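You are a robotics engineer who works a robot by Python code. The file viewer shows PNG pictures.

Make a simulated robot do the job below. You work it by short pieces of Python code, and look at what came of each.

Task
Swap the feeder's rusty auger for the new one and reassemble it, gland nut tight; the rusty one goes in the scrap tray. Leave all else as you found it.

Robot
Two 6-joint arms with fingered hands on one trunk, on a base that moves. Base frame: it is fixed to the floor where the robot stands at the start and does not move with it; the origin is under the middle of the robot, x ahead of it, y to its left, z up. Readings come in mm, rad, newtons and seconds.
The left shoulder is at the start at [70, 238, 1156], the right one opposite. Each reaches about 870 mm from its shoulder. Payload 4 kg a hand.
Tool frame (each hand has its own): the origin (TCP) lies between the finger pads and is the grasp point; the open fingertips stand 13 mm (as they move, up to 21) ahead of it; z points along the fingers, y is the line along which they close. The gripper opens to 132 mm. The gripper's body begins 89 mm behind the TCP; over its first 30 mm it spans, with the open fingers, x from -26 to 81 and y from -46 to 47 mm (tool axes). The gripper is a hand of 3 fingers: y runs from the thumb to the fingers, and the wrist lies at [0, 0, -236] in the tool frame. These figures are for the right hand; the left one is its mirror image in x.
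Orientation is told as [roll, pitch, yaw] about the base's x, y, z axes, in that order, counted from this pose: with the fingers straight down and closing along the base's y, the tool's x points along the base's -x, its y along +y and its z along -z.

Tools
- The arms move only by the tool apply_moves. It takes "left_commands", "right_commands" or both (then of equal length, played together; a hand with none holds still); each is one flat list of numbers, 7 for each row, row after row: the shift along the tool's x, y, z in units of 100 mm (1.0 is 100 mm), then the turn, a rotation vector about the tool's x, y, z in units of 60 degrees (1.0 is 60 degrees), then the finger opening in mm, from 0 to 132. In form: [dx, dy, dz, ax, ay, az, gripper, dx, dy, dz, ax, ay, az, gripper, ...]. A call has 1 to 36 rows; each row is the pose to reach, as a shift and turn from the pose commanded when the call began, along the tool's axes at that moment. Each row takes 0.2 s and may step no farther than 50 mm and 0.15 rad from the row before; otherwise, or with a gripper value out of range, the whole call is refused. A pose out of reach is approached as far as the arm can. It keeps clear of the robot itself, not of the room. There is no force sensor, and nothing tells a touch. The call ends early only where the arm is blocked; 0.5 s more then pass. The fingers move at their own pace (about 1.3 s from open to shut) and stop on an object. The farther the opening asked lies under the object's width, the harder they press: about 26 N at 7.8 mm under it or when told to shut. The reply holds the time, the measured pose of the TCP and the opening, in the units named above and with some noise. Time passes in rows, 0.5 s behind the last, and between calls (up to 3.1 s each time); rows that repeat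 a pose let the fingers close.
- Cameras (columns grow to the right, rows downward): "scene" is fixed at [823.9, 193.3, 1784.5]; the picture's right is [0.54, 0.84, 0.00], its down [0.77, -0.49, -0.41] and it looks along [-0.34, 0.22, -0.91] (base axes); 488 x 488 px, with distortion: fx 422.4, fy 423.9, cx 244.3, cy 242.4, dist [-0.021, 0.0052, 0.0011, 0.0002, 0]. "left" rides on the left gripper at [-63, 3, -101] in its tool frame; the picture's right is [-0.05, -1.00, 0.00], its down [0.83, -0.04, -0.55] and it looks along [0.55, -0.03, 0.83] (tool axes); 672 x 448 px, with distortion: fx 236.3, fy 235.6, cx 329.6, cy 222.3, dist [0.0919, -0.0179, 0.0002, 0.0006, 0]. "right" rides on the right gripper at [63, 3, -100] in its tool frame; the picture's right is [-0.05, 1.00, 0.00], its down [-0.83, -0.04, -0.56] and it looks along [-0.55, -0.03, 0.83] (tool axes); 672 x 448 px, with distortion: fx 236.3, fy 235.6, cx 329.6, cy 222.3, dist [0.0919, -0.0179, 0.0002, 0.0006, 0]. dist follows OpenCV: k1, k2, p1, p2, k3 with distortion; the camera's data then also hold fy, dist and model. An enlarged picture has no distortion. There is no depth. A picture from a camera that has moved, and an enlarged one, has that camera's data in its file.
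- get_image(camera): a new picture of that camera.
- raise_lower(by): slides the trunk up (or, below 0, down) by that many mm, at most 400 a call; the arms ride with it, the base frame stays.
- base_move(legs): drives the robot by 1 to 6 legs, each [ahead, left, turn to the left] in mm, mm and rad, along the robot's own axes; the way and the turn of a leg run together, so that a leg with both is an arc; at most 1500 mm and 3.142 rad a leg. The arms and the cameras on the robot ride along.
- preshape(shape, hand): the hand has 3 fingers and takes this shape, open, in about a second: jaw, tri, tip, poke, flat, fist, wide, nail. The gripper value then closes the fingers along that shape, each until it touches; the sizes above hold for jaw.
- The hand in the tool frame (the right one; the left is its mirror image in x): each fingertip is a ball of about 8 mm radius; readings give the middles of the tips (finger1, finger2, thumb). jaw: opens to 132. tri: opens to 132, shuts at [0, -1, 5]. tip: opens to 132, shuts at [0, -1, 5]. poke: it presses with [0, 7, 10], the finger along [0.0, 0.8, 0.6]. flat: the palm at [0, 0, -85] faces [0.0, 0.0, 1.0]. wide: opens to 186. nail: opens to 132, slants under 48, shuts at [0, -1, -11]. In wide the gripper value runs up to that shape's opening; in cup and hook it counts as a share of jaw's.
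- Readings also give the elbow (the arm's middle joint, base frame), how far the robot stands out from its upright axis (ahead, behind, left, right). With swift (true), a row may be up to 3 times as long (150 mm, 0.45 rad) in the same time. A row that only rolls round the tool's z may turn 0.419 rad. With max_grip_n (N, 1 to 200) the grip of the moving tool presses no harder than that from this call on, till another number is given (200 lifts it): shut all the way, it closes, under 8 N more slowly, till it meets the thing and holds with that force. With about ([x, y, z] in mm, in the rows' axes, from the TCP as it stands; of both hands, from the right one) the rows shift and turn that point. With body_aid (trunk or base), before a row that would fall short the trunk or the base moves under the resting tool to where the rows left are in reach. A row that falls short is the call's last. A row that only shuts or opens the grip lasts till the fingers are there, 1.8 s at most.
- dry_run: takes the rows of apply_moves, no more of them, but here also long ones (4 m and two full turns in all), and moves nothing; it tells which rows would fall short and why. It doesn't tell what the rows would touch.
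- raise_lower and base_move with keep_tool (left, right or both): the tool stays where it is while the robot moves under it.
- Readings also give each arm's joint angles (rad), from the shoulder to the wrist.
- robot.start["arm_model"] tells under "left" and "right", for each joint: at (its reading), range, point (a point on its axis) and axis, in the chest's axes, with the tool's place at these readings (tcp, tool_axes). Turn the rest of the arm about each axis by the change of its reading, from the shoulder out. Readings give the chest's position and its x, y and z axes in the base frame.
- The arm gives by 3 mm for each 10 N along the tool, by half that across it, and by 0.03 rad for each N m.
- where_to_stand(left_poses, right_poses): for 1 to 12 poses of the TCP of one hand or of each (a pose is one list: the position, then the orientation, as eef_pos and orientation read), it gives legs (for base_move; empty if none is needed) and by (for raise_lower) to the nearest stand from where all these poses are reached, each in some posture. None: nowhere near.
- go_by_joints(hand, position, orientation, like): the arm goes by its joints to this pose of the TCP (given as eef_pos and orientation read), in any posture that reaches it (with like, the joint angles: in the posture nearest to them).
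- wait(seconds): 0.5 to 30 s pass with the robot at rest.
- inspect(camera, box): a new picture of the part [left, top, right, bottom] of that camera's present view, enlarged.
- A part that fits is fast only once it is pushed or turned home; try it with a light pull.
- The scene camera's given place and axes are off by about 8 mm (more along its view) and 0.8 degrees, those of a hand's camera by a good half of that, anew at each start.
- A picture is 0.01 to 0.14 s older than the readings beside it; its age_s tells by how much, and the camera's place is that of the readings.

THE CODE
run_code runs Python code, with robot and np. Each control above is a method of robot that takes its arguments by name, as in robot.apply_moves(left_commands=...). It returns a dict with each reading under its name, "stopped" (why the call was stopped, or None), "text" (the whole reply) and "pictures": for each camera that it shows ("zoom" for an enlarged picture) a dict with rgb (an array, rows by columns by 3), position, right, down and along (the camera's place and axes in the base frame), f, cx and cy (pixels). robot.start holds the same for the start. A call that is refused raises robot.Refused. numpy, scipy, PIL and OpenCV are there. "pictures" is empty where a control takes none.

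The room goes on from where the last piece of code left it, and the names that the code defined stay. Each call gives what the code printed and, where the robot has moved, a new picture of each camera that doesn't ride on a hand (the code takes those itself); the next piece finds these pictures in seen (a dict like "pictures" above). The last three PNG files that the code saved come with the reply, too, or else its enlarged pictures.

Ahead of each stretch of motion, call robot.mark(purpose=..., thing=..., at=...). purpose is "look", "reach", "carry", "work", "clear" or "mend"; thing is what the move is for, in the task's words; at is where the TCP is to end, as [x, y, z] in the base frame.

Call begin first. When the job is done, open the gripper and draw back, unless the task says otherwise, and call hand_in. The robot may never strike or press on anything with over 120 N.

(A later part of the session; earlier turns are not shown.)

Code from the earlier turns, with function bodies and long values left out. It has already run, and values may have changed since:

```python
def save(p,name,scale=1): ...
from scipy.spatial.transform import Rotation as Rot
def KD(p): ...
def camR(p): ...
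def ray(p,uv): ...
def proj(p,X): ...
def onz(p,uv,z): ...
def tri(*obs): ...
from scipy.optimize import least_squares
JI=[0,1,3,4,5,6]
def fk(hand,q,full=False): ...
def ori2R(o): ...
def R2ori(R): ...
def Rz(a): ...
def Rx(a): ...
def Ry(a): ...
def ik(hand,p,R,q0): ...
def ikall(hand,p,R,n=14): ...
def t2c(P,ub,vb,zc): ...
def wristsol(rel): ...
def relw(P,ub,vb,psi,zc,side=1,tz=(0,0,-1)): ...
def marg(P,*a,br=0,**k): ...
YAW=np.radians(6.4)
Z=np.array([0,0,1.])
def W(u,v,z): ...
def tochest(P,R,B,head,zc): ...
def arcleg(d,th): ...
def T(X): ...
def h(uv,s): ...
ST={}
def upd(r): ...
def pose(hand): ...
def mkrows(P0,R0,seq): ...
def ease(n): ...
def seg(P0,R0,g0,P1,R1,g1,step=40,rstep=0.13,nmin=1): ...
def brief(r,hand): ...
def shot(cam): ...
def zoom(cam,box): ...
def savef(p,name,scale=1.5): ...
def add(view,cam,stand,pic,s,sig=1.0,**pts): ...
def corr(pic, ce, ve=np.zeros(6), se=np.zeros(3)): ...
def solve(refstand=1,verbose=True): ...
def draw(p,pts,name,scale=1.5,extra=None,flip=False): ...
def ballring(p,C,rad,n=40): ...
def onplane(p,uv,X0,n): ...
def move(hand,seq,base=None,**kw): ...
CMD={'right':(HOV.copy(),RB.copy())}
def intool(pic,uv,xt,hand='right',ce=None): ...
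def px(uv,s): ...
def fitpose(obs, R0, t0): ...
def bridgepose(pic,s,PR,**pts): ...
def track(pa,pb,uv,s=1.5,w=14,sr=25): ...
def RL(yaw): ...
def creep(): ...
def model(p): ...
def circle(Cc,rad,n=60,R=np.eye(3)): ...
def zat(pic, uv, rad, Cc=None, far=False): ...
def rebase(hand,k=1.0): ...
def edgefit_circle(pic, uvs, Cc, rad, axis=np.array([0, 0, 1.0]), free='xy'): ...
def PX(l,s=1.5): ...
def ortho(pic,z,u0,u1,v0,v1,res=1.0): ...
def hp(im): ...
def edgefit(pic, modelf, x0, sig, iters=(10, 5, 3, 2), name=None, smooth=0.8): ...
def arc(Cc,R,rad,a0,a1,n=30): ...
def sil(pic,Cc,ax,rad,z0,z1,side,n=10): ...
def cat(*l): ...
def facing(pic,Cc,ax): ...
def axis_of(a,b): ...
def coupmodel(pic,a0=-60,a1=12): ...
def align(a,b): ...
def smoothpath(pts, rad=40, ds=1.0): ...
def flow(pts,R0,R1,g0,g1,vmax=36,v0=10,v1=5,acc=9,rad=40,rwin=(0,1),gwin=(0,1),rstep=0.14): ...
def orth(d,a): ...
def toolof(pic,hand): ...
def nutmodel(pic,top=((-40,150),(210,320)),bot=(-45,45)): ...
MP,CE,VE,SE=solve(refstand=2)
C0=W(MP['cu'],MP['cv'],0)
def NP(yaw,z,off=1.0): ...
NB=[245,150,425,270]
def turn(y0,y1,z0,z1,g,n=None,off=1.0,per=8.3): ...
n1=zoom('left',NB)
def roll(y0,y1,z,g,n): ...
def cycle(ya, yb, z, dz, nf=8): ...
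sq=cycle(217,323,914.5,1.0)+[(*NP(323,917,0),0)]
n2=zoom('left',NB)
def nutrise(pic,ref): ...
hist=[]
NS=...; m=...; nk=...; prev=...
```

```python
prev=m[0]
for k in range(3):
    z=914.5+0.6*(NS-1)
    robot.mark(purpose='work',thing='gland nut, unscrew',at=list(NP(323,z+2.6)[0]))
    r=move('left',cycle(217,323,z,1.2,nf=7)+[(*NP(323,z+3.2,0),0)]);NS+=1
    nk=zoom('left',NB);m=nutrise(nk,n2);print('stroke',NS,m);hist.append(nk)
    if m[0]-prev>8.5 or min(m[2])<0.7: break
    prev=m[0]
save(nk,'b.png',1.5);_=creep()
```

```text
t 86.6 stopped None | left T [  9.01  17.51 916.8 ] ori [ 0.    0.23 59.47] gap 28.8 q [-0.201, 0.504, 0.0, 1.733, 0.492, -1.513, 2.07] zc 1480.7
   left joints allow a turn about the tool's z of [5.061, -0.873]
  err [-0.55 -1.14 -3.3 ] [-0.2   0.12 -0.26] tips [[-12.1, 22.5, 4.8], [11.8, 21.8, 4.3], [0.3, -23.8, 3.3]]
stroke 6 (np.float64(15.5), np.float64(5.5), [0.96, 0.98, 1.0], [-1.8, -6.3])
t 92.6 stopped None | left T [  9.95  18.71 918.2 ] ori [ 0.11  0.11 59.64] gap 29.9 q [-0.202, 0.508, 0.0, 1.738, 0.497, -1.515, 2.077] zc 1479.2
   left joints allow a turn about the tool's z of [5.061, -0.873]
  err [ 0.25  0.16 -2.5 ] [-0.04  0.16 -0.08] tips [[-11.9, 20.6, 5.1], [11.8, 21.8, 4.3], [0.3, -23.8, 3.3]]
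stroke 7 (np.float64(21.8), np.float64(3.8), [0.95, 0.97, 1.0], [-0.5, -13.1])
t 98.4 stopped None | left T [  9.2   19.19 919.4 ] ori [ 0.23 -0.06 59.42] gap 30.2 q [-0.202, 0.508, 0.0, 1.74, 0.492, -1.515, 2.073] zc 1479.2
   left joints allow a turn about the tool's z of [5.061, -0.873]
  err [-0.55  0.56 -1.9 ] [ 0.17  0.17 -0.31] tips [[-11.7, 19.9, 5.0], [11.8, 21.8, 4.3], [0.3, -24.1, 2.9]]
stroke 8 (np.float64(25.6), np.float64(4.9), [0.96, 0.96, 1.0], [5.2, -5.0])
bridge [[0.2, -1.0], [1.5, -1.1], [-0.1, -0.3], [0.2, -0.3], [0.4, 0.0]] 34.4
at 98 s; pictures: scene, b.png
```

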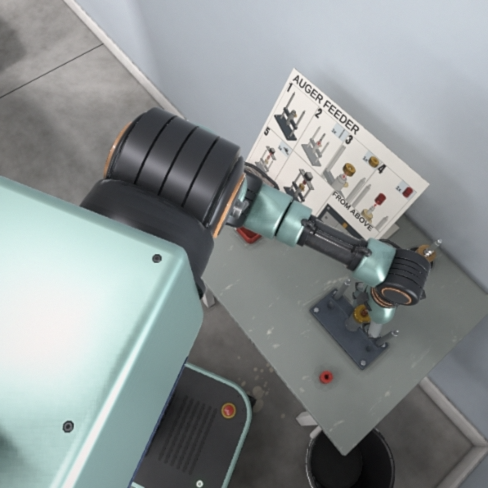

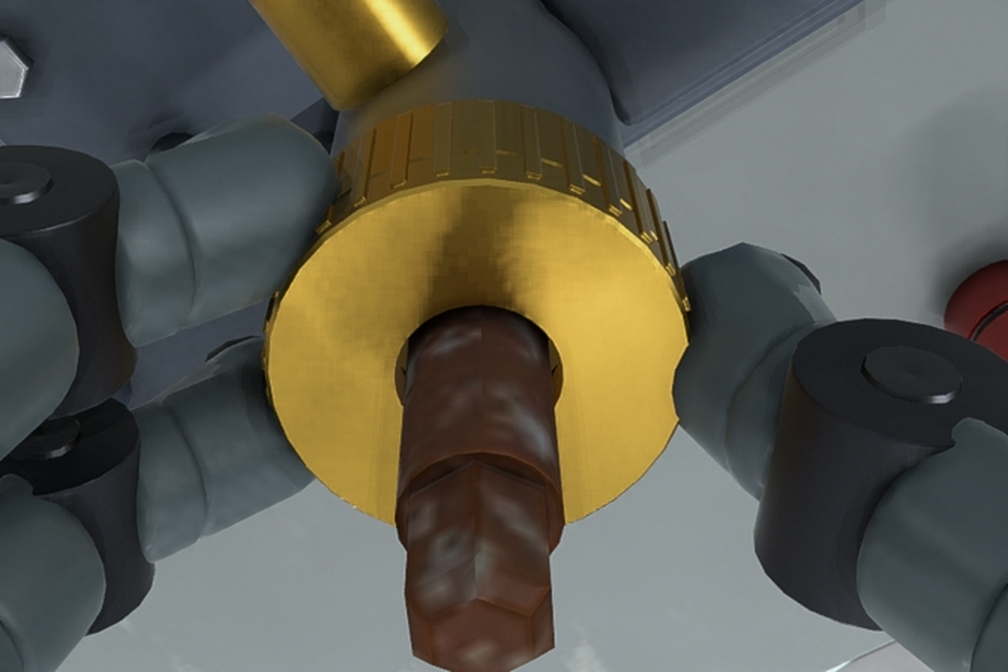

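```python
prev=m[0];ref=n2
for k in range(3):
    z=914.2+0.6*(NS-1)
    robot.mark(purpose='work',thing='gland nut, unscrew',at=list(NP(323,z+2.6)[0]))
    r=move('left',cycle(217,323,z,1.2,nf=7)+[(*NP(323,z+3.5,0),0)]);NS+=1
    nk=zoom('left',NB);m=nutrise(nk,n2);print('stroke',NS,m);hist.append(nk)
    if m[0]-prev>8.5 or min(m[2])<0.7: break
    prev=m[0]
save(nk,'b.png',1.5);_=creep()
```

```text
t 103.9 stopped None | left T [  9.57  18.95 919.6 ] ori [ 0.11  0.   59.87] gap 30.9 q [-0.199, 0.51, 0.0, 1.737, 0.496, -1.515, 2.08] zc 1480.2
   left joints allow a turn about the tool's z of [5.061, -0.873]
  err [-0.15  0.36 -2.3 ] [0.06 0.1  0.15] tips [[-12.8, 20.9, 4.7], [11.8, 21.8, 4.3], [0.3, -24.1, 2.9]]
stroke 9 (np.float64(28.3), np.float64(7.3), [0.95, 0.96, 1.0], [0.3, -5.1])
t 109.4 stopped None | left T [ 10.94  18.6  919.6 ] ori [ 0.11  0.11 59.64] gap 29.4 q [-0.202, 0.51, 0.0, 1.744, 0.496, -1.518, 2.079] zc 1481.1
   left joints allow a turn about the tool's z of [5.061, -0.873]
  err [ 1.25  0.16 -2.9 ] [-0.04  0.16 -0.08] tips [[-12.8, 20.9, 4.7], [11.8, 21.8, 4.3], [0.3, -24.1, 2.9]]
stroke 10 (np.float64(31.4), np.float64(9.3), [0.95, 0.96, 1.0], [-3.5, -8.0])
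t 114.9 stopped None | left T [  9.96  18.81 924.  ] ori [ 0.23 -0.11 59.7 ] gap 30.2 q [-0.202, 0.515, 0.0, 1.751, 0.499, -1.524, 2.084] zc 1479.9
   left joints allow a turn about the tool's z of [5.061, -0.873]
  err [0.25 0.26 0.9 ] [ 0.21  0.14 -0.03] tips [[-12.8, 20.9, 4.7], [11.8, 21.8, 4.3], [0.3, -24.1, 2.9]]
stroke 11 (np.float64(56.5), np.float64(21.8), [0.94, 0.79, 1.0], [-0.4, -3.5])
bridge [[0.2, -1.0], [1.6, -1.0], [0.1, -0.3], [0.4, -0.3], [-0.5, 1.2]] 34.4
at 115 s; pictures: scene, b.png
```

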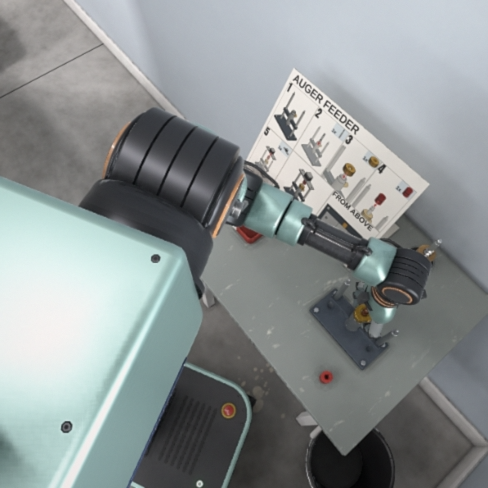

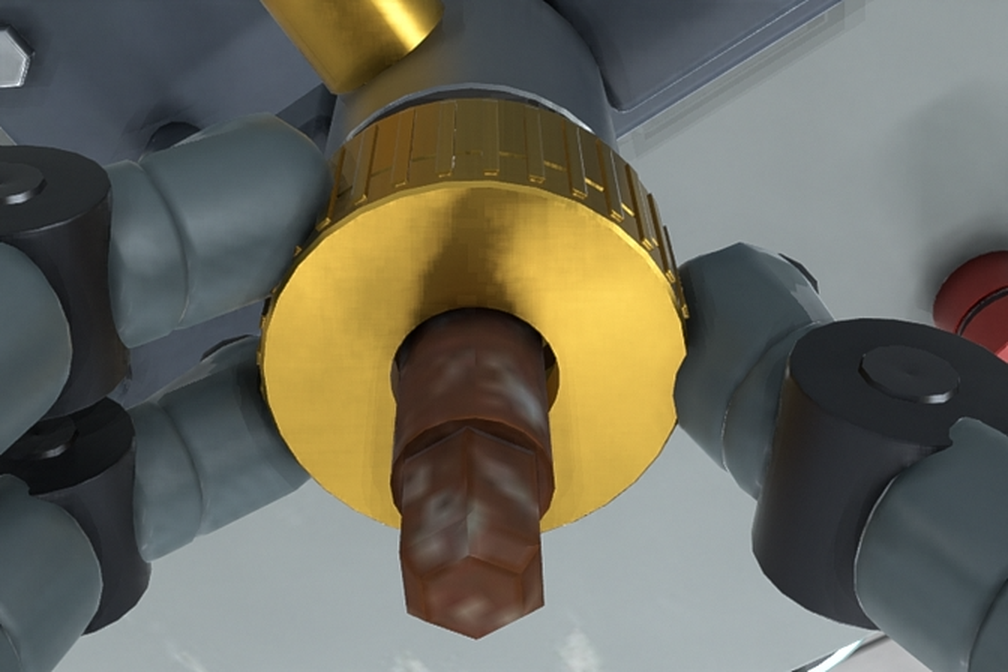

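```python
n11=nk
robot.mark(purpose='carry',thing='gland nut, off the shaft',at=list(NP(290,985,0)[0]))
z0=CMD['left'][0][2]
sq=[(*NP(y,z0+d,0),0) for d,y in [(3,323),(8,323),(15,323),(24,323),(34,322),(44,318),(53,311),(59,304),(62,300)]]
r=move('left',sq)
n12=zoom('left',[230,110,440,250]);save(n12,'b.png',1.5);save(shot('left'),'a.png',1.5)
n13=zoom('left',NB)
```

```text
t 117.2 stopped None | left T [  9.83  18.52 984.2 ] ori [ 0.11  0.06 36.5 ] gap 30.2 q [-0.216, 0.654, 0.0, 1.925, 0.635, -1.637, 1.803] zc 1479.9
   left joints allow a turn about the tool's z of [4.712, -1.047]
  err [ 0.15 -0.04 -0.9 ] [ 0.06  0.11 -0.23] tips [[-12.8, 20.9, 4.7], [11.8, 21.8, 4.3], [0.3, -24.1, 2.9]]
at 117 s; pictures: scene, b.png, a.png
```

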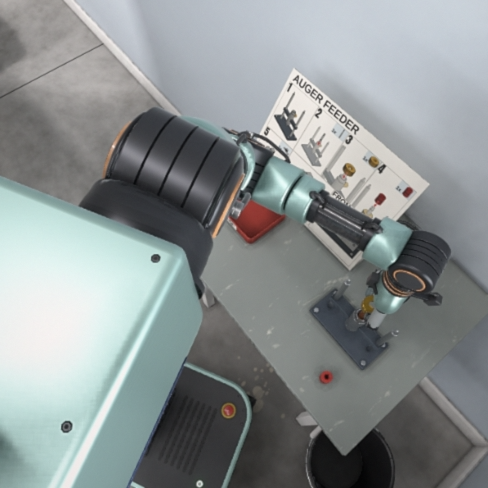

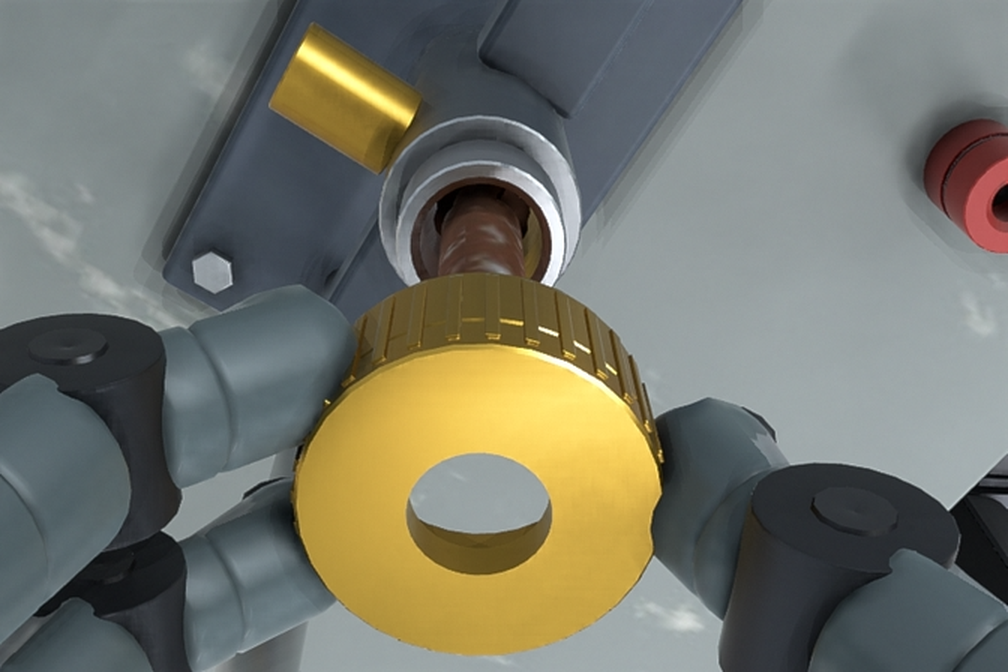

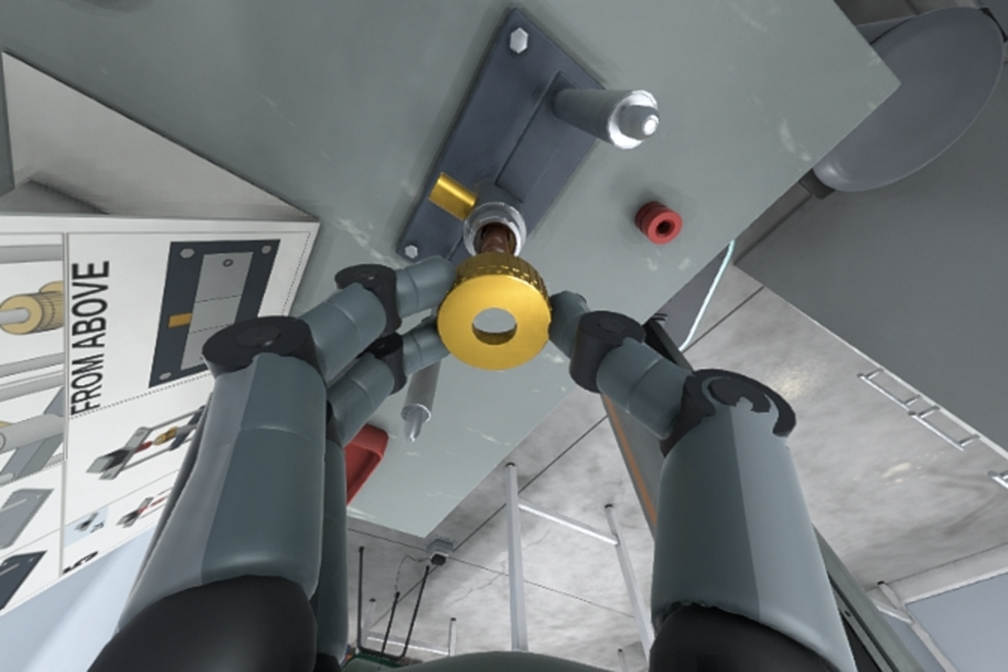

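```python
def nutmodel(pic,hole=(0,350)):
    def m(x):
        Cc=x[:3];ax=axis_of(x[3],x[4]);R=facing(pic,Cc,ax)
        return cat(arc(Cc-ax*0.5,R,x[5],115,245,26),arc(Cc,R,x[7],*hole,24),arc(Cc-ax*x[6],R,x[5]+0.2,-40,40,16),arc(Cc,R,x[5]-0.6,-55,55,18))
    return m
c=corr(n13,CE['left']);P,R=toolof(n13,'left')
x,e=edgefit(c,nutmodel(c),[*(P+R@[0,0,-3]),0,0,19.05,16.7,7.35],[2,2,3,.05,.05,.01,1,.3],name='b.png');print('tool',R.T@(x[:3]-P),R.T@axis_of(*x[3:5]),x[3:],e)
XN=x;nt_t,na_t=R.T@(x[:3]-P),R.T@axis_of(*x[3:5])
```

```text
tool [ 0.15  0.28 -3.04] [ 0.01  0.01 -1.  ] [-0.01  0.01 19.05 16.95  7.44] 0.19707024138066426
at 117 s; pictures: b.png
```

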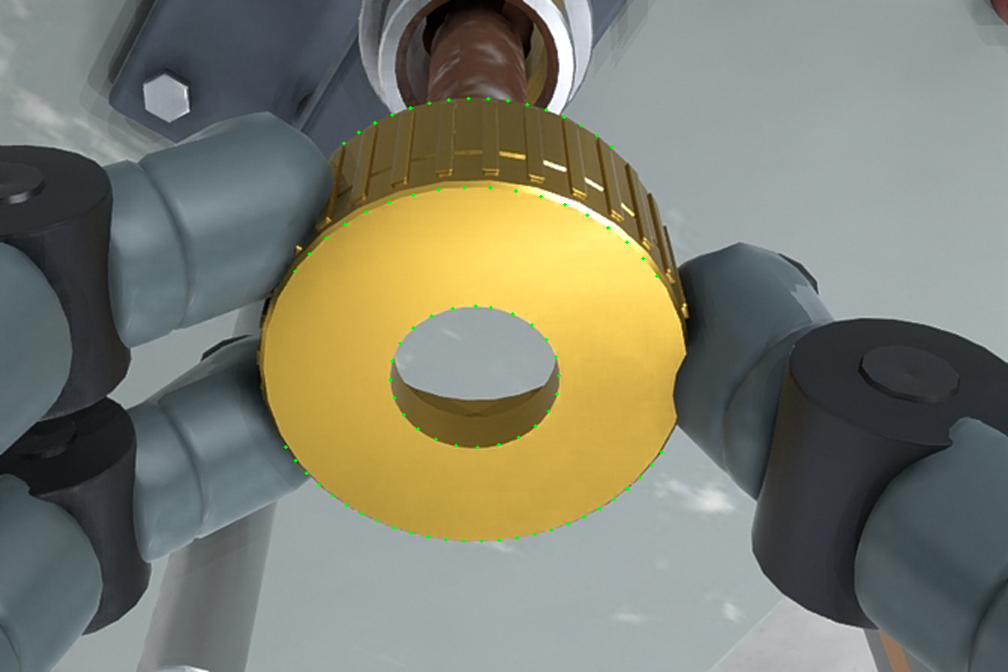

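```python
Pn_=W(-25,-105,792.5);P0,R0_=CMD['left']
robot.mark(purpose='carry',thing='gland nut, onto the table',at=list(Pn_))
sq=flow([P0,np.r_[Pn_[:2],P0[2]-5],Pn_],R0_,RL(270),0,0,rad=85,v1=3,rwin=(0,0.5))
print([T(p).round().tolist() for p,_,_ in sq])
r=move('left',sq)
n14=zoom('left',NB);c=corr(n14,CE['left']);P,R=toolof(n14,'left')
x,e=edgefit(c,nutmodel(c),[*(P+R@nt_t),0,0,*XN[5:]],[2,2,3,.05,.05,.01,.01,.01],name='b.png');print(T(x[:3]),'tool',R.T@(x[:3]-P),R.T@axis_of(*x[3:5]),e)
```

```text
[[7.0, 9.0, 985.0], [3.0, -7.0, 984.0], [-4.0, -30.0, 983.0], [-11.0, -57.0, 977.0], [-19.0, -82.0, 962.0], [-24.0, -100.0, 932.0], [-25.0, -105.0, 897.0], [-25.0, -105.0, 865.0], [-25.0, -105.0, 839.0], [-25.0, -105.0, 819.0], [-25.0, -105.0, 804.0], [-25.0, -105.0, 795.0], [-25.0, -105.0, 792.0]]
t 120.0 stopped None | left T [ -24.48 -104.32  794.3 ] ori [ 0.34 -0.06  6.65] gap 30.6 q [-0.365, 0.152, 0.0, 1.562, 0.148, -1.194, 1.07] zc 1480.5
   left joints allow a turn about the tool's z of [4.014, -1.92]
  err [0.44 0.73 1.8 ] [ 0.35 -0.02 -0.08] tips [[-12.1, 20.3, 4.0], [11.8, 21.8, 4.3], [0.3, -24.1, 2.9]]
[ -24.81 -105.59  797.74] tool [ 0.18  0.24 -3.45] [ 0.  0. -1.] 0.24721780435270302
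at 120 s; pictures: scene, b.png
```

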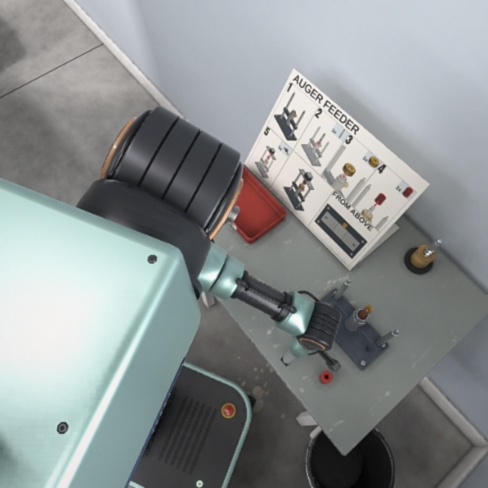

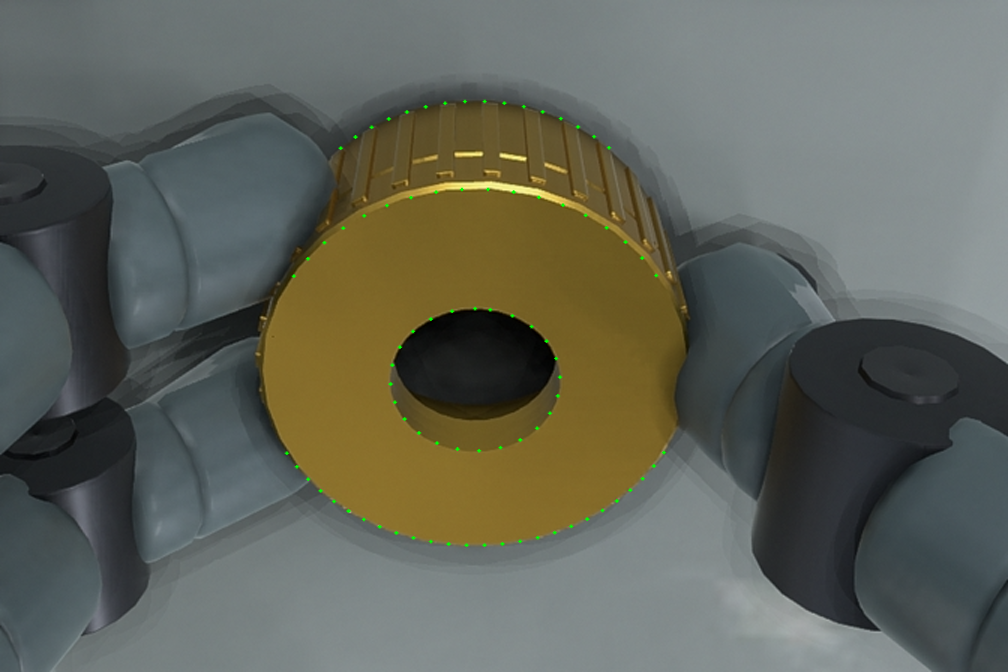

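```python
PKN=x[:3].copy();ZT=780.
P0,R0_=CMD['left']
robot.mark(purpose='clear',thing='gland nut',at=list(P0+[0,0,50]))
r=move('left',[(P0+[0,0,1.5],R0_,40),(P0+[0,0,2],R0_,50)]);P0,R0_=CMD['left']
RA=RL(225);A=C0+[0,0,985]-RA[:,1]*4
robot.mark(purpose='reach',thing='rusty auger',at=list(C0+[0,0,935]))
sq=flow([P0,np.r_[P0[:2],1005],A+[0,0,20],A],R0_,RA,50,26,rad=[90,20],v1=8,rwin=(0.15,0.97),gwin=(0.2,0.6))
r=move('left',sq)
L8=shot('left');save(L8,'a.png',1.5)
lm=zoom('left',[255,115,405,215]);save(lm,'b.png',1.5);ln=zoom('left',[180,10,450,190]);save(ln,'c.png',1.5);_=creep()
```

```text
t 121.4 stopped None | left T [ -24.53 -104.72  794.1 ] ori [0.11 0.06 6.88] gap 51.8 q [-0.368, 0.152, 0.0, 1.566, 0.15, -1.194, 1.072] zc 1480.6
   left joints allow a turn about the tool's z of [4.014, -1.92]
  err [ 0.44  0.33 -0.4 ] [0.11 0.07 0.15] tips [[-12.0, 34.0, 5.2], [11.9, 34.7, 5.1], [-0.2, -34.1, 3.8]]
t 124.4 stopped None | left T [  7.76  15.33 984.8 ] ori [  0.29   0.   -38.45] gap 25.9 q [-0.236, 0.66, 0.0, 1.943, 0.637, -1.627, 0.506] zc 1480.6
   left joints allow a turn about the tool's z of [3.491, -2.443]
  err [ 0.93 -0.3  -0.2 ] [ 0.22 -0.18 -0.17] tips [[-11.7, 20.6, 5.1], [11.7, 20.9, 4.5], [0.3, -22.0, 3.2]]
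bridge [[0.2, -0.9], [1.7, -1.0], [0.1, -0.3], [0.4, -0.3], [0.2, 0.3]] 34.4
at 124 s; pictures: scene, a.png, b.png, c.png
```

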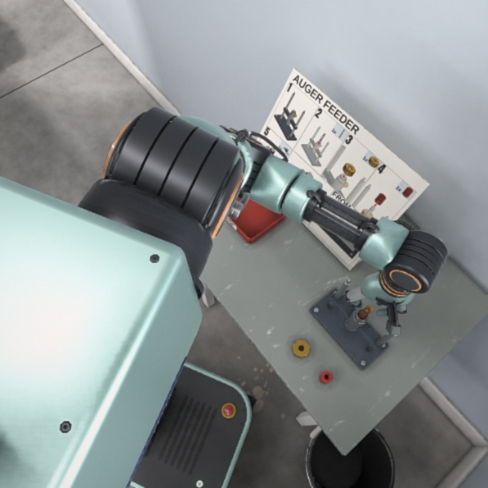

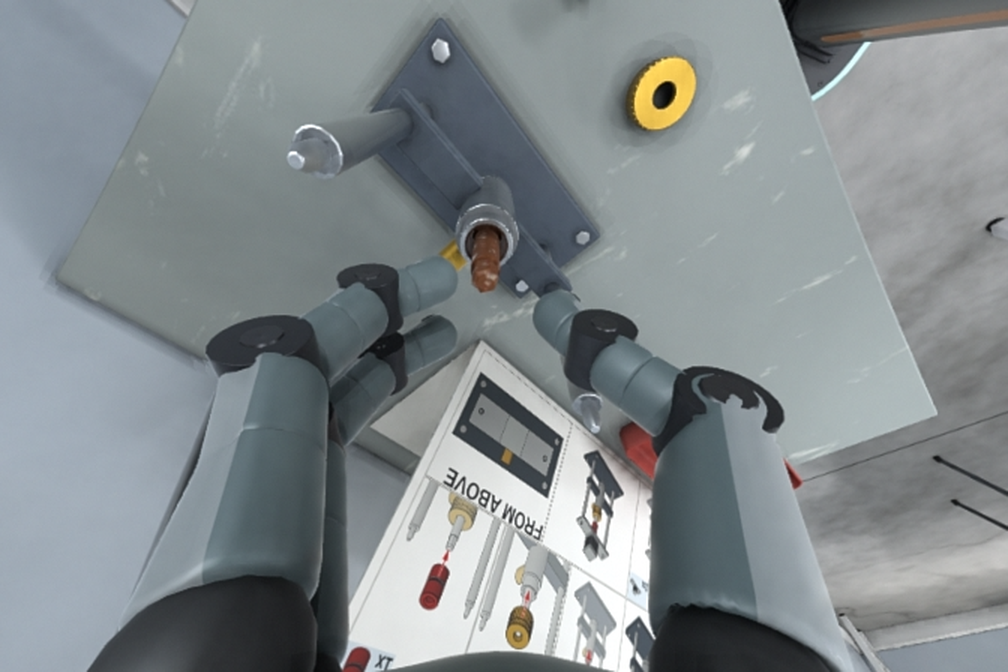

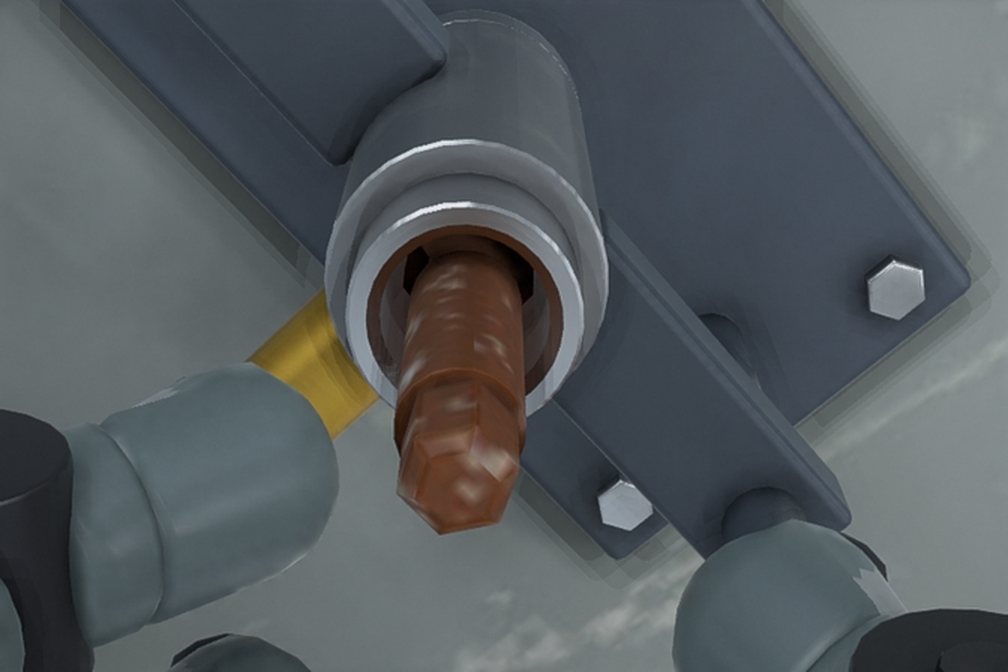

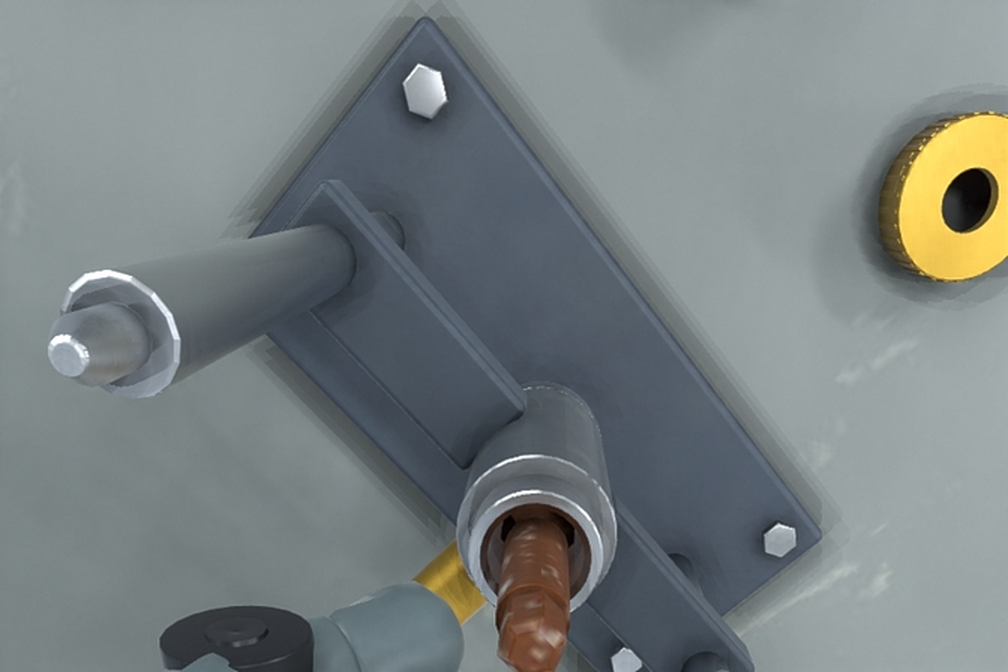

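```python
add('L8','left',2,ln,1.5,pinR=(68,357),bFR=(425,92),bFL=(779,540))
add('L8','left',2,lm,1.5,1.5,bFL=(895,289),bBL=(625,505))
MP,CE,VE,SE=solve(refstand=2,verbose=False);print({k:round(v,2) for k,v in MP.items()},CE['left'])
YF=YAW+MP['yaw'];UF=Rz(YF)@[1,0,0];VF=Rz(YF)@[0,1,0];C0=W(MP['cu'],MP['cv'],0)
c=corr(lm,CE['left'],VE['L8'])
def ring(pic,l,z,rad,Cc=None):
    Cc=C0 if Cc is None else Cc
    f=lambda x:[np.linalg.norm(onz(pic,uv,x[0])[:2]-Cc[:2])-x[1] for uv in PX(l)]
    so=least_squares(f,[z,rad]);return so.x.round(2),so.fun.std().round(2)
print('neck top outer',ring(c,[(465,203),(400,222),(360,265),(346,320),(365,378),(540,228),(575,270),(584,320),(568,372),(530,412)],911,14))
print('neck top inner',ring(c,[(465,225),(410,240),(378,275),(368,320),(385,370),(525,243),(553,275),(564,320),(552,365)],911,11.5))
print('barrel top',ring(c,[(465,140),(390,160),(345,205),(326,275),(335,330),(545,163),(590,210),(608,275),(595,340)],900,17))
print('bore',ring(c,[(420,248),(405,275),(515,255),(533,285)],905,8.5))
print('shoulder',ring(c,[(460,368),(420,380),(397,412),(500,380),(525,415),(397,445),(521,455)],939,6.5))
Xh=[onz(c,uv,952) for uv in PX([(428,452),(478,442),(513,478),(498,524),(440,533),(405,497)])];print('hex top',[T(X) for X in Xh],T(np.mean(Xh,0)))
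Pv,Rv=toolof(corr(lm,np.zeros(6),VE['L8']),'left');print('vis',T(Pv),'cmd',T(CMD['left'][0]))
def chain(hand,seq,q0,Bb,head,zc):
    out=[];q=np.array(q0)
    for P,R,g in seq:
        q,e=ik(hand,*tochest(P,R,Bb,head,zc),q);out.append(np.r_[q[JI],e])
    return np.array(out)
def traypose(alpha,el=20):
    D=-UF*np.cos(np.radians(alpha))+VF*np.sin(np.radians(alpha))
    zt=D*np.cos(np.radians(el))-Z*np.sin(np.radians(el));xt=-(D*np.sin(np.radians(el))+Z*np.cos(np.radians(el)))
    return D,np.c_[xt,np.cross(zt,xt),zt]
BLn=np.array([705.6,16.5]);HL_=0.6165
for al in (0,20,35):
    D,Rt=traypose(al);Pt=W(-412,32,829)-D*38
    print(al,T(Pt),ikall('left',*tochest(Pt,Rt,BLn,HL_,1480),n=8))
```

```text
{'cu': np.float64(9.43), 'cv': np.float64(18.63), 'yaw': np.float64(0.01), 'zb': np.float64(791.86), 'bx': np.float64(80.11), 'by': np.float64(33.07), 'px': np.float64(65.98), 'zpin': np.float64(987.84), 'zpl': np.float64(980.47), 'hl': np.float64(77.88), 'hw': np.float64(20.66), 'th': np.float64(5.18), 'nu': np.float64(-0.89), 'nv': np.float64(284.17), 'nz': np.float64(911.11), 'sz': np.float64(835.71), 'zco': np.float64(970.2)} [-0.47  0.07 -1.14 -0.    0.01  0.01]
neck top outer (array([910.28,  13.39]), np.float64(0.15))
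neck top inner (array([910.36,  11.08]), np.float64(0.15))
barrel top (array([898.02,  16.95]), np.float64(0.09))
bore (array([902.81,   7.83]), np.float64(0.18))
shoulder (array([940.62,   6.45]), np.float64(0.1))
hex top [array([ 13.32,  18.61, 952.  ]), array([ 11.  ,  14.58, 952.  ]), array([  6.23,  14.61, 952.  ]), array([  3.67,  18.77, 952.  ]), array([  6.61,  23.43, 952.  ]), array([ 11.48,  23.28, 952.  ])] [  8.72  18.88 952.  ]
vis [  6.96  15.35 984.62] cmd [  6.87  15.73 985.  ]
0 [-374.     32.21  829.  ] [array([0.12, 0.38, 0.  , 0.27, 2.8 , 1.43, 1.04]), array([ 0.13,  0.38,  0.  ,  0.26, -0.34, -1.42, -2.1 ])]
20 [-376.22   19.2   829.  ] [array([-0.27,  0.31,  0.  ,  0.86,  2.59,  1.51,  0.98])]
35 [-380.75   10.38  829.  ] [array([-0.43,  0.25,  0.  ,  1.  ,  2.36,  1.4 ,  0.98])]
at 124 s; pictures: none, as the robot has not moved
```

```python
GA=C0+[0,0,935]-RA[:,1]*3.7
robot.mark(purpose='reach',thing='rusty auger',at=list(GA))
sq=flow([CMD['left'][0],GA],CMD['left'][1],RA,26,22,vmax=20,v1=4)+[(GA,RA,0),(GA,RA,0)]
r=move('left',sq)
a0=zoom('left',NB);save(a0,'b.png',1.5);save(shot('left'),'a.png',1.5)
```

```text
t 127.2 stopped None | left T [  5.39  14.89 933.5 ] ori [  0.    -0.11 -38.33] gap 2.4 q [-0.227, 0.545, 0.0, 1.801, 0.529, -1.538, 0.401] zc 1480.0
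   left joints allow a turn about the tool's z of [3.316, -2.618]
  err [-1.31 -1.26 -1.5 ] [-0.07 -0.09 -0.06] tips [[-12.2, 2.2, 2.5], [11.8, 0.0, 0.6], [0.6, -3.8, -0.1]]
at 127 s; pictures: scene, b.png, a.png
```

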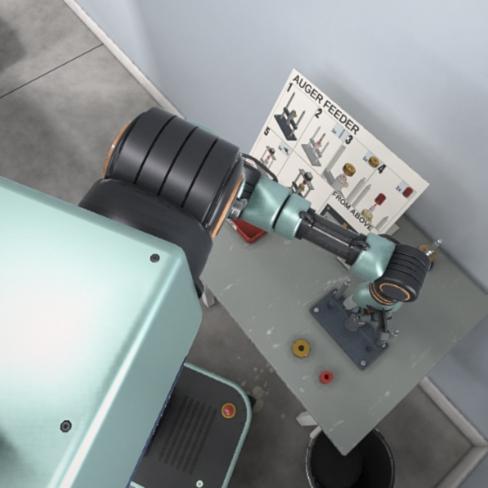

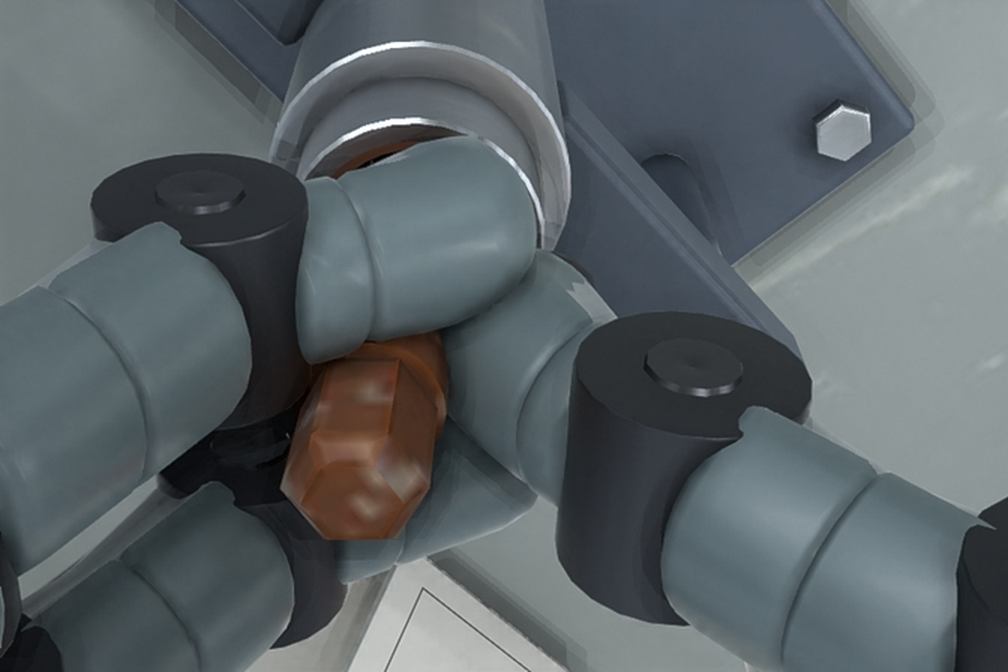

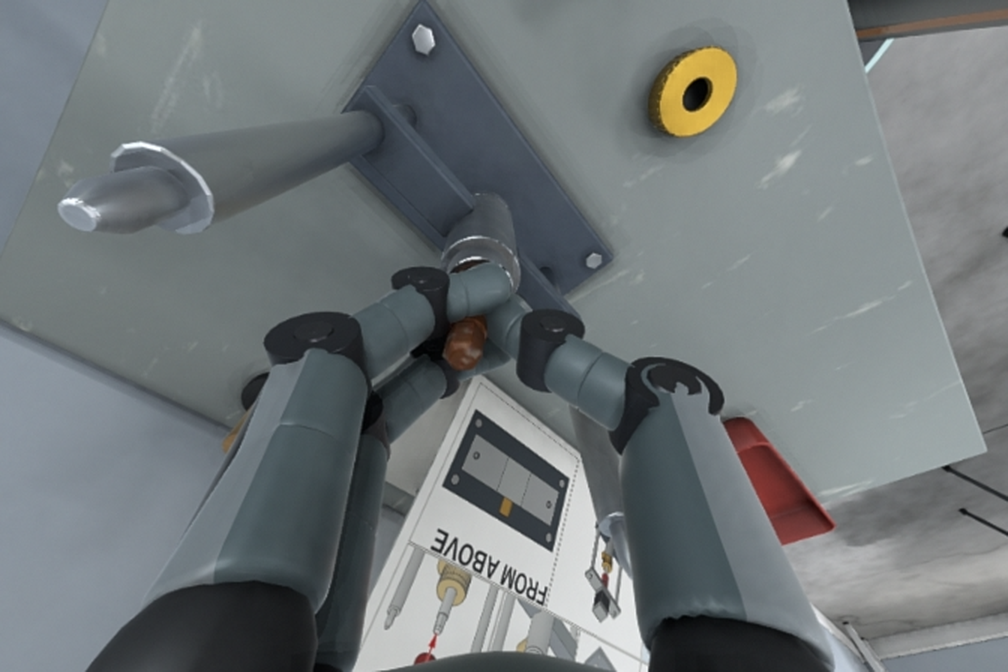

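```python
RS=Rot.from_rotvec(UF*np.pi/2).as_matrix()@RL(180);print(RS.T.round(2))
GS=C0+[0,0,934.5]-VF*3.5+RS[:,1]*0.5
P0,R0_=CMD['left']
PS=GS-VF*45
sq_re=flow([P0,P0+[0,0,55],GS-VF*85+Z*45,GS-VF*70,PS],R0_,RS,30,36,rad=[25,40,20],v1=6,rwin=(0.17,0.85),vmax=30)
print(len(sq_re));ch=chain('left',sq_re,ST['left_joint angles'],BLn,HL_,1480)
for (p,R,g),q in zip(sq_re,ch):
    cam=p+R@[-81,0,-89];print(T(p).round(),'cam',T(cam).round(),q)
```

```text
[[ 0.    0.    1.  ]
 [ 0.99  0.12 -0.  ]
 [-0.12  0.99 -0.  ]]
18
[  7.  16. 945.] cam [  64.  -41. 1034.] [-0.21  0.56  1.81  0.54 -1.57  0.41  0.  ]
[  7.  16. 961.] cam [  64.  -41. 1050.] [-0.21  0.59  1.85  0.58 -1.6   0.44  0.  ]
[  7.  12. 980.] cam [  66.  -56. 1060.] [-0.22  0.53  1.95  0.41 -1.69  0.42  0.  ]
[  7.   4. 986.] cam [  66.  -75. 1056.] [-0.23  0.4   2.02  0.16 -1.75  0.33  0.  ]
[  8.  -5. 987.] cam [  66.  -93. 1045.] [-0.25  0.24  2.05 -0.12 -1.75  0.19  0.  ]
[  8. -13. 986.] cam [  64. -110. 1031.] [-0.29  0.07  2.05 -0.39 -1.67  0.07  0.  ]
[  8. -21. 986.] cam [  61. -124. 1016.] [-0.33 -0.07  2.04 -0.64 -1.55 -0.01  0.  ]
[  9. -28. 985.] cam [  58. -137. 1001.] [-0.37 -0.2   2.   -0.87 -1.39 -0.04  0.  ]
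[  9. -35. 984.] cam [  53. -147.  985.] [-0.41 -0.3   1.95 -1.08 -1.25 -0.    0.  ]
[  9. -43. 982.] cam [  48. -156.  968.] [-0.45 -0.37  1.87 -1.3  -1.14  0.09  0.  ]
[ 10. -50. 980.] cam [  42. -163.  951.] [-0.47 -0.4   1.78 -1.52 -1.08  0.22  0.  ]
[ 10. -58. 976.] cam [  35. -167.  932.] [-0.47 -0.4   1.66 -1.73 -1.07  0.38  0.89]
[ 10. -63. 968.] cam [  27. -168.  911.] [-0.45 -0.38  1.52 -1.92 -1.12  0.53  0.  ]
[ 10. -62. 957.] cam [  19. -160.  887.] [-0.4  -0.33  1.34 -2.06 -1.21  0.66  0.  ]
[ 10. -53. 941.] cam [  11. -142.  860.] [-0.3  -0.26  1.11 -2.15 -1.32  0.78  0.  ]
[ 10. -42. 935.] cam [  11. -131.  854.] [-0.28 -0.23  1.07 -2.12 -1.32  0.79  0.  ]
[ 10. -36. 935.] cam [  11. -125.  854.] [-0.27 -0.22  1.07 -2.11 -1.31  0.79  0.  ]
[ 10. -30. 934.] cam [  11. -119.  854.] [-0.27 -0.21  1.07 -2.1  -1.31  0.78  0.  ]
at 127 s; pictures: none, as the robot has not moved
```

```python
def flowf(pts,rotf,g0,g1,vmax=36,v0=10,v1=5,acc=9,rad=40,gwin=(0,1),rstep=0.14):
    X,s=smoothpath(pts,rad);Ltot=s[-1]
    ss=[0.]
    while ss[-1]<Ltot-1e-6:
        u=ss[-1];v=min(vmax,np.sqrt(v0*v0+2*acc*u),np.sqrt(v1*v1+acc*max(Ltot-u-v1,0)*1.1))
        while np.linalg.norm(Rot.from_matrix(rotf(u/Ltot).T@rotf(min(1,(u+v)/Ltot))).as_rotvec())>rstep: v*=0.95
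        ss.append(u+v)
    ss=np.array(ss[1:])*Ltot/ss[-1]
    return [(np.array([np.interp(u,s,X[:,k]) for k in range(3)]),rotf(u/Ltot),g0+(g1-g0)*win(u/Ltot,*gwin)) for u in ss]
def win(t,a,b):
    t=np.clip((t-a)/(b-a),0,1);return 0.55*t+0.45*t*t*(3-2*t)
def YP(yaw,pitch): return RL(yaw)@Ry(np.radians(pitch))
print(YP(180,90).T.round(2))
RS=YP(168,90);ZS=RS[:,2]
GS=C0+[0,0,934.5]-ZS*3.5+RS[:,1]*0.5;PS=GS-ZS*40
sq_re=flowf([P0,P0+[0,0,52],GS-ZS*80+Z*42,GS-ZS*65,PS],lambda t:YP(225-57*win(t,0.15,0.55),90*win(t,0.24,0.88)),30,30,rad=[25,40,20],v1=6,vmax=30)
print(len(sq_re));ch=chain('left',sq_re,ST['left_joint angles'],BLn,HL_,1480)
for (p,R,g),q in zip(sq_re,ch):
    cam=p+R@[-81,0,-89];print(T(p).round(),'cam',T(cam).round(),'kn',T(p+R@[0,56,-46]).round(),T(p+R@[0,-58,-46]).round(),q)
print(robot.dry_run(left_commands=mkrows(P0,R0_,sq_re))['text'])
```

```text
[[-0.    0.    1.  ]
 [ 0.99  0.12  0.  ]
 [-0.12  0.99 -0.  ]]
20
[  7.  16. 945.] cam [  64.  -41. 1034.] kn [ 46.  56. 991.] [-34. -25. 991.] [-0.21  0.56  1.81  0.54 -1.57  0.41  0.  ]
[  7.  16. 961.] cam [  64.  -41. 1050.] kn [  46.   56. 1007.] [ -34.  -25. 1007.] [-0.21  0.59  1.85  0.58 -1.6   0.44  0.  ]
[  7.  14. 973.] cam [  56.  -50. 1062.] kn [  51.   49. 1019.] [ -39.  -21. 1019.] [-0.22  0.62  1.89  0.6  -1.62  0.34  0.  ]
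[  6.  10. 980.] cam [  49.  -62. 1065.] kn [  55.   37. 1026.] [ -43.  -21. 1026.] [-0.22  0.59  1.93  0.54 -1.66  0.23  0.  ]
[  5.   4. 983.] cam [  42.  -78. 1063.] kn [  58.   23. 1029.] [ -46.  -24. 1029.] [-0.23  0.52  1.98  0.4  -1.71  0.11  0.  ]
[  4.  -2. 984.] cam [  34.  -93. 1057.] kn [  60.    8. 1029.] [ -49.  -28. 1029.] [-0.25  0.44  2.03  0.24 -1.73 -0.02  0.  ]
[  3.  -8. 984.] cam [  24. -107. 1048.] kn [  60.   -7. 1028.] [ -51.  -32. 1028.] [-0.29  0.35  2.07  0.07 -1.71 -0.17  0.  ]
[  2. -13. 983.] cam [  14. -119. 1039.] kn [  59.  -23. 1026.] [ -54.  -36. 1026.] [-0.34  0.25  2.1  -0.1  -1.65 -0.31  0.  ]
[  1. -19. 982.] cam [   3. -131. 1027.] kn [  57.  -38. 1024.] [ -57.  -40. 1024.] [-0.41  0.15  2.13 -0.27 -1.53 -0.43  0.  ]
[ -0. -25. 982.] cam [  -9. -141. 1015.] kn [  54.  -54. 1021.] [ -60.  -45. 1021.] [-0.49  0.05  2.15 -0.42 -1.37 -0.53  0.  ]
[ -1. -32. 980.] cam [ -19. -149. 1001.] kn [  50.  -68. 1017.] [ -63.  -51. 1017.] [-0.57 -0.04  2.15 -0.58 -1.18 -0.57  0.  ]
[ -3. -39. 979.] cam [ -27. -157.  984.] kn [  45.  -82. 1011.] [ -66.  -59. 1011.] [-0.64 -0.14  2.11 -0.78 -0.96 -0.53  0.  ]
[ -4. -46. 976.] cam [ -28. -163.  965.] kn [  43.  -93. 1004.] [ -68.  -70. 1004.] [-0.68 -0.23  2.03 -1.06 -0.79 -0.35  0.  ]
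[ -5. -52. 972.] cam [ -29. -167.  945.] kn [  42. -103.  994.] [-70. -80. 994.] [-0.7  -0.28  1.92 -1.41 -0.71 -0.05  0.  ]
[ -6. -57. 965.] cam [ -28. -167.  922.] kn [  40. -110.  981.] [-71. -87. 981.] [-0.67 -0.28  1.78 -1.77 -0.73  0.3   0.  ]
[ -5. -56. 955.] cam [ -27. -159.  897.] kn [  40. -111.  966.] [-71. -88. 966.] [-0.61 -0.25  1.59 -2.04 -0.85  0.58  0.  ]
[ -4. -51. 945.] cam [ -24. -145.  872.] kn [  41. -107.  949.] [-70. -84. 949.] [-0.51 -0.21  1.37 -2.2  -1.03  0.79  0.  ]
[ -2. -39. 936.] cam [ -20. -126.  855.] kn [ 44. -95. 936.] [-68. -72. 936.] [-0.42 -0.17  1.19 -2.26 -1.15  0.89  0.  ]
[ -0. -30. 935.] cam [ -18. -117.  854.] kn [ 45. -86. 935.] [-66. -63. 935.] [-0.4  -0.15  1.18 -2.24 -1.14  0.89  0.  ]
[  1. -24. 934.] cam [ -17. -111.  854.] kn [ 47. -80. 934.] [-65. -57. 934.] [-0.4  -0.14  1.18 -2.23 -1.13  0.88  0.  ]
left hand would fall short: row 13, 14, 15, 16, 17, 18, 19, 20 (row 13: the arm would meet the robot's body; short by 7.0 mm and 0.14 rad; another posture of the arm reaches the last pose; with body_aid the robot looks for a place from which the rows are in reach)
left fingertips at the last pose, as now bent (base frame): [[777.0, 495.0, 922.0], [774.0, 494.0, 946.0], [770.0, 495.0, 934.0]]
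at 127 s; pictures: scene
```

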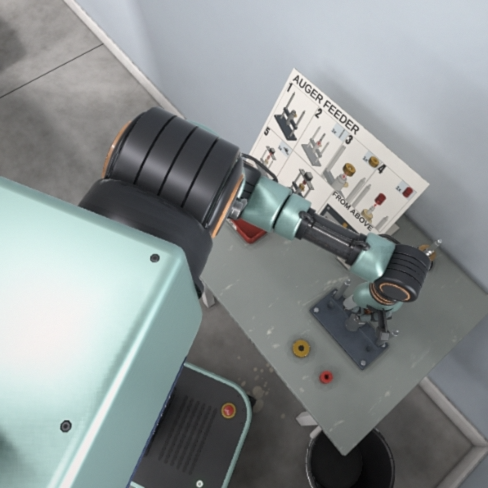

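```python
def regrip(beta,back):
    RS=YP(180-beta,90);ZS=RS[:,2]
    GS=C0+[0,0,934.5]-ZS*3.5+RS[:,1]*0.5;PS=GS-ZS*32
    sq=flowf([P0,P0+[0,0,48],GS-ZS*back+Z*36,GS-ZS*(back-3),PS],lambda t:YP(225-(45+beta)*win(t,0.17,0.55),90*win(t,0.26,0.92)),28,28,rad=[22,25,12],v1=6,vmax=30)
    return RS,GS,PS,sq
for beta,back in [(18,48),(15,48),(21,48)]:
    RS,GS,PS,sq_re=regrip(beta,back)
    ch=chain('left',sq_re,ST['left_joint angles'],BLn,HL_,1480)
    print(beta,back,len(sq_re),ch[:,1].min(),ch[-1],robot.dry_run(left_commands=mkrows(P0,R0_,sq_re))['text'].split('\n')[0])
```

```text
18 48 19 -0.13859362579785467 [-0.44 -0.09  1.22 -2.29 -1.06  0.95  0.  ] every row is in reach
15 48 19 -0.17162802882708433 [-0.41 -0.11  1.2  -2.25 -1.09  0.91  0.  ] left hand would fall short: row 15, 16, 17, 18, 19 (row 15: the arm would meet the robot's body; short by 7.0 mm and 0.157 rad; another posture of the arm reaches the last pose; with body_aid the robot looks for a place from which the rows are in reach)
21 48 20 -0.10553792552274391 [-0.46 -0.07  1.23 -2.32 -1.03  0.99  0.  ] every row is in reach
at 127 s; pictures: scene
```

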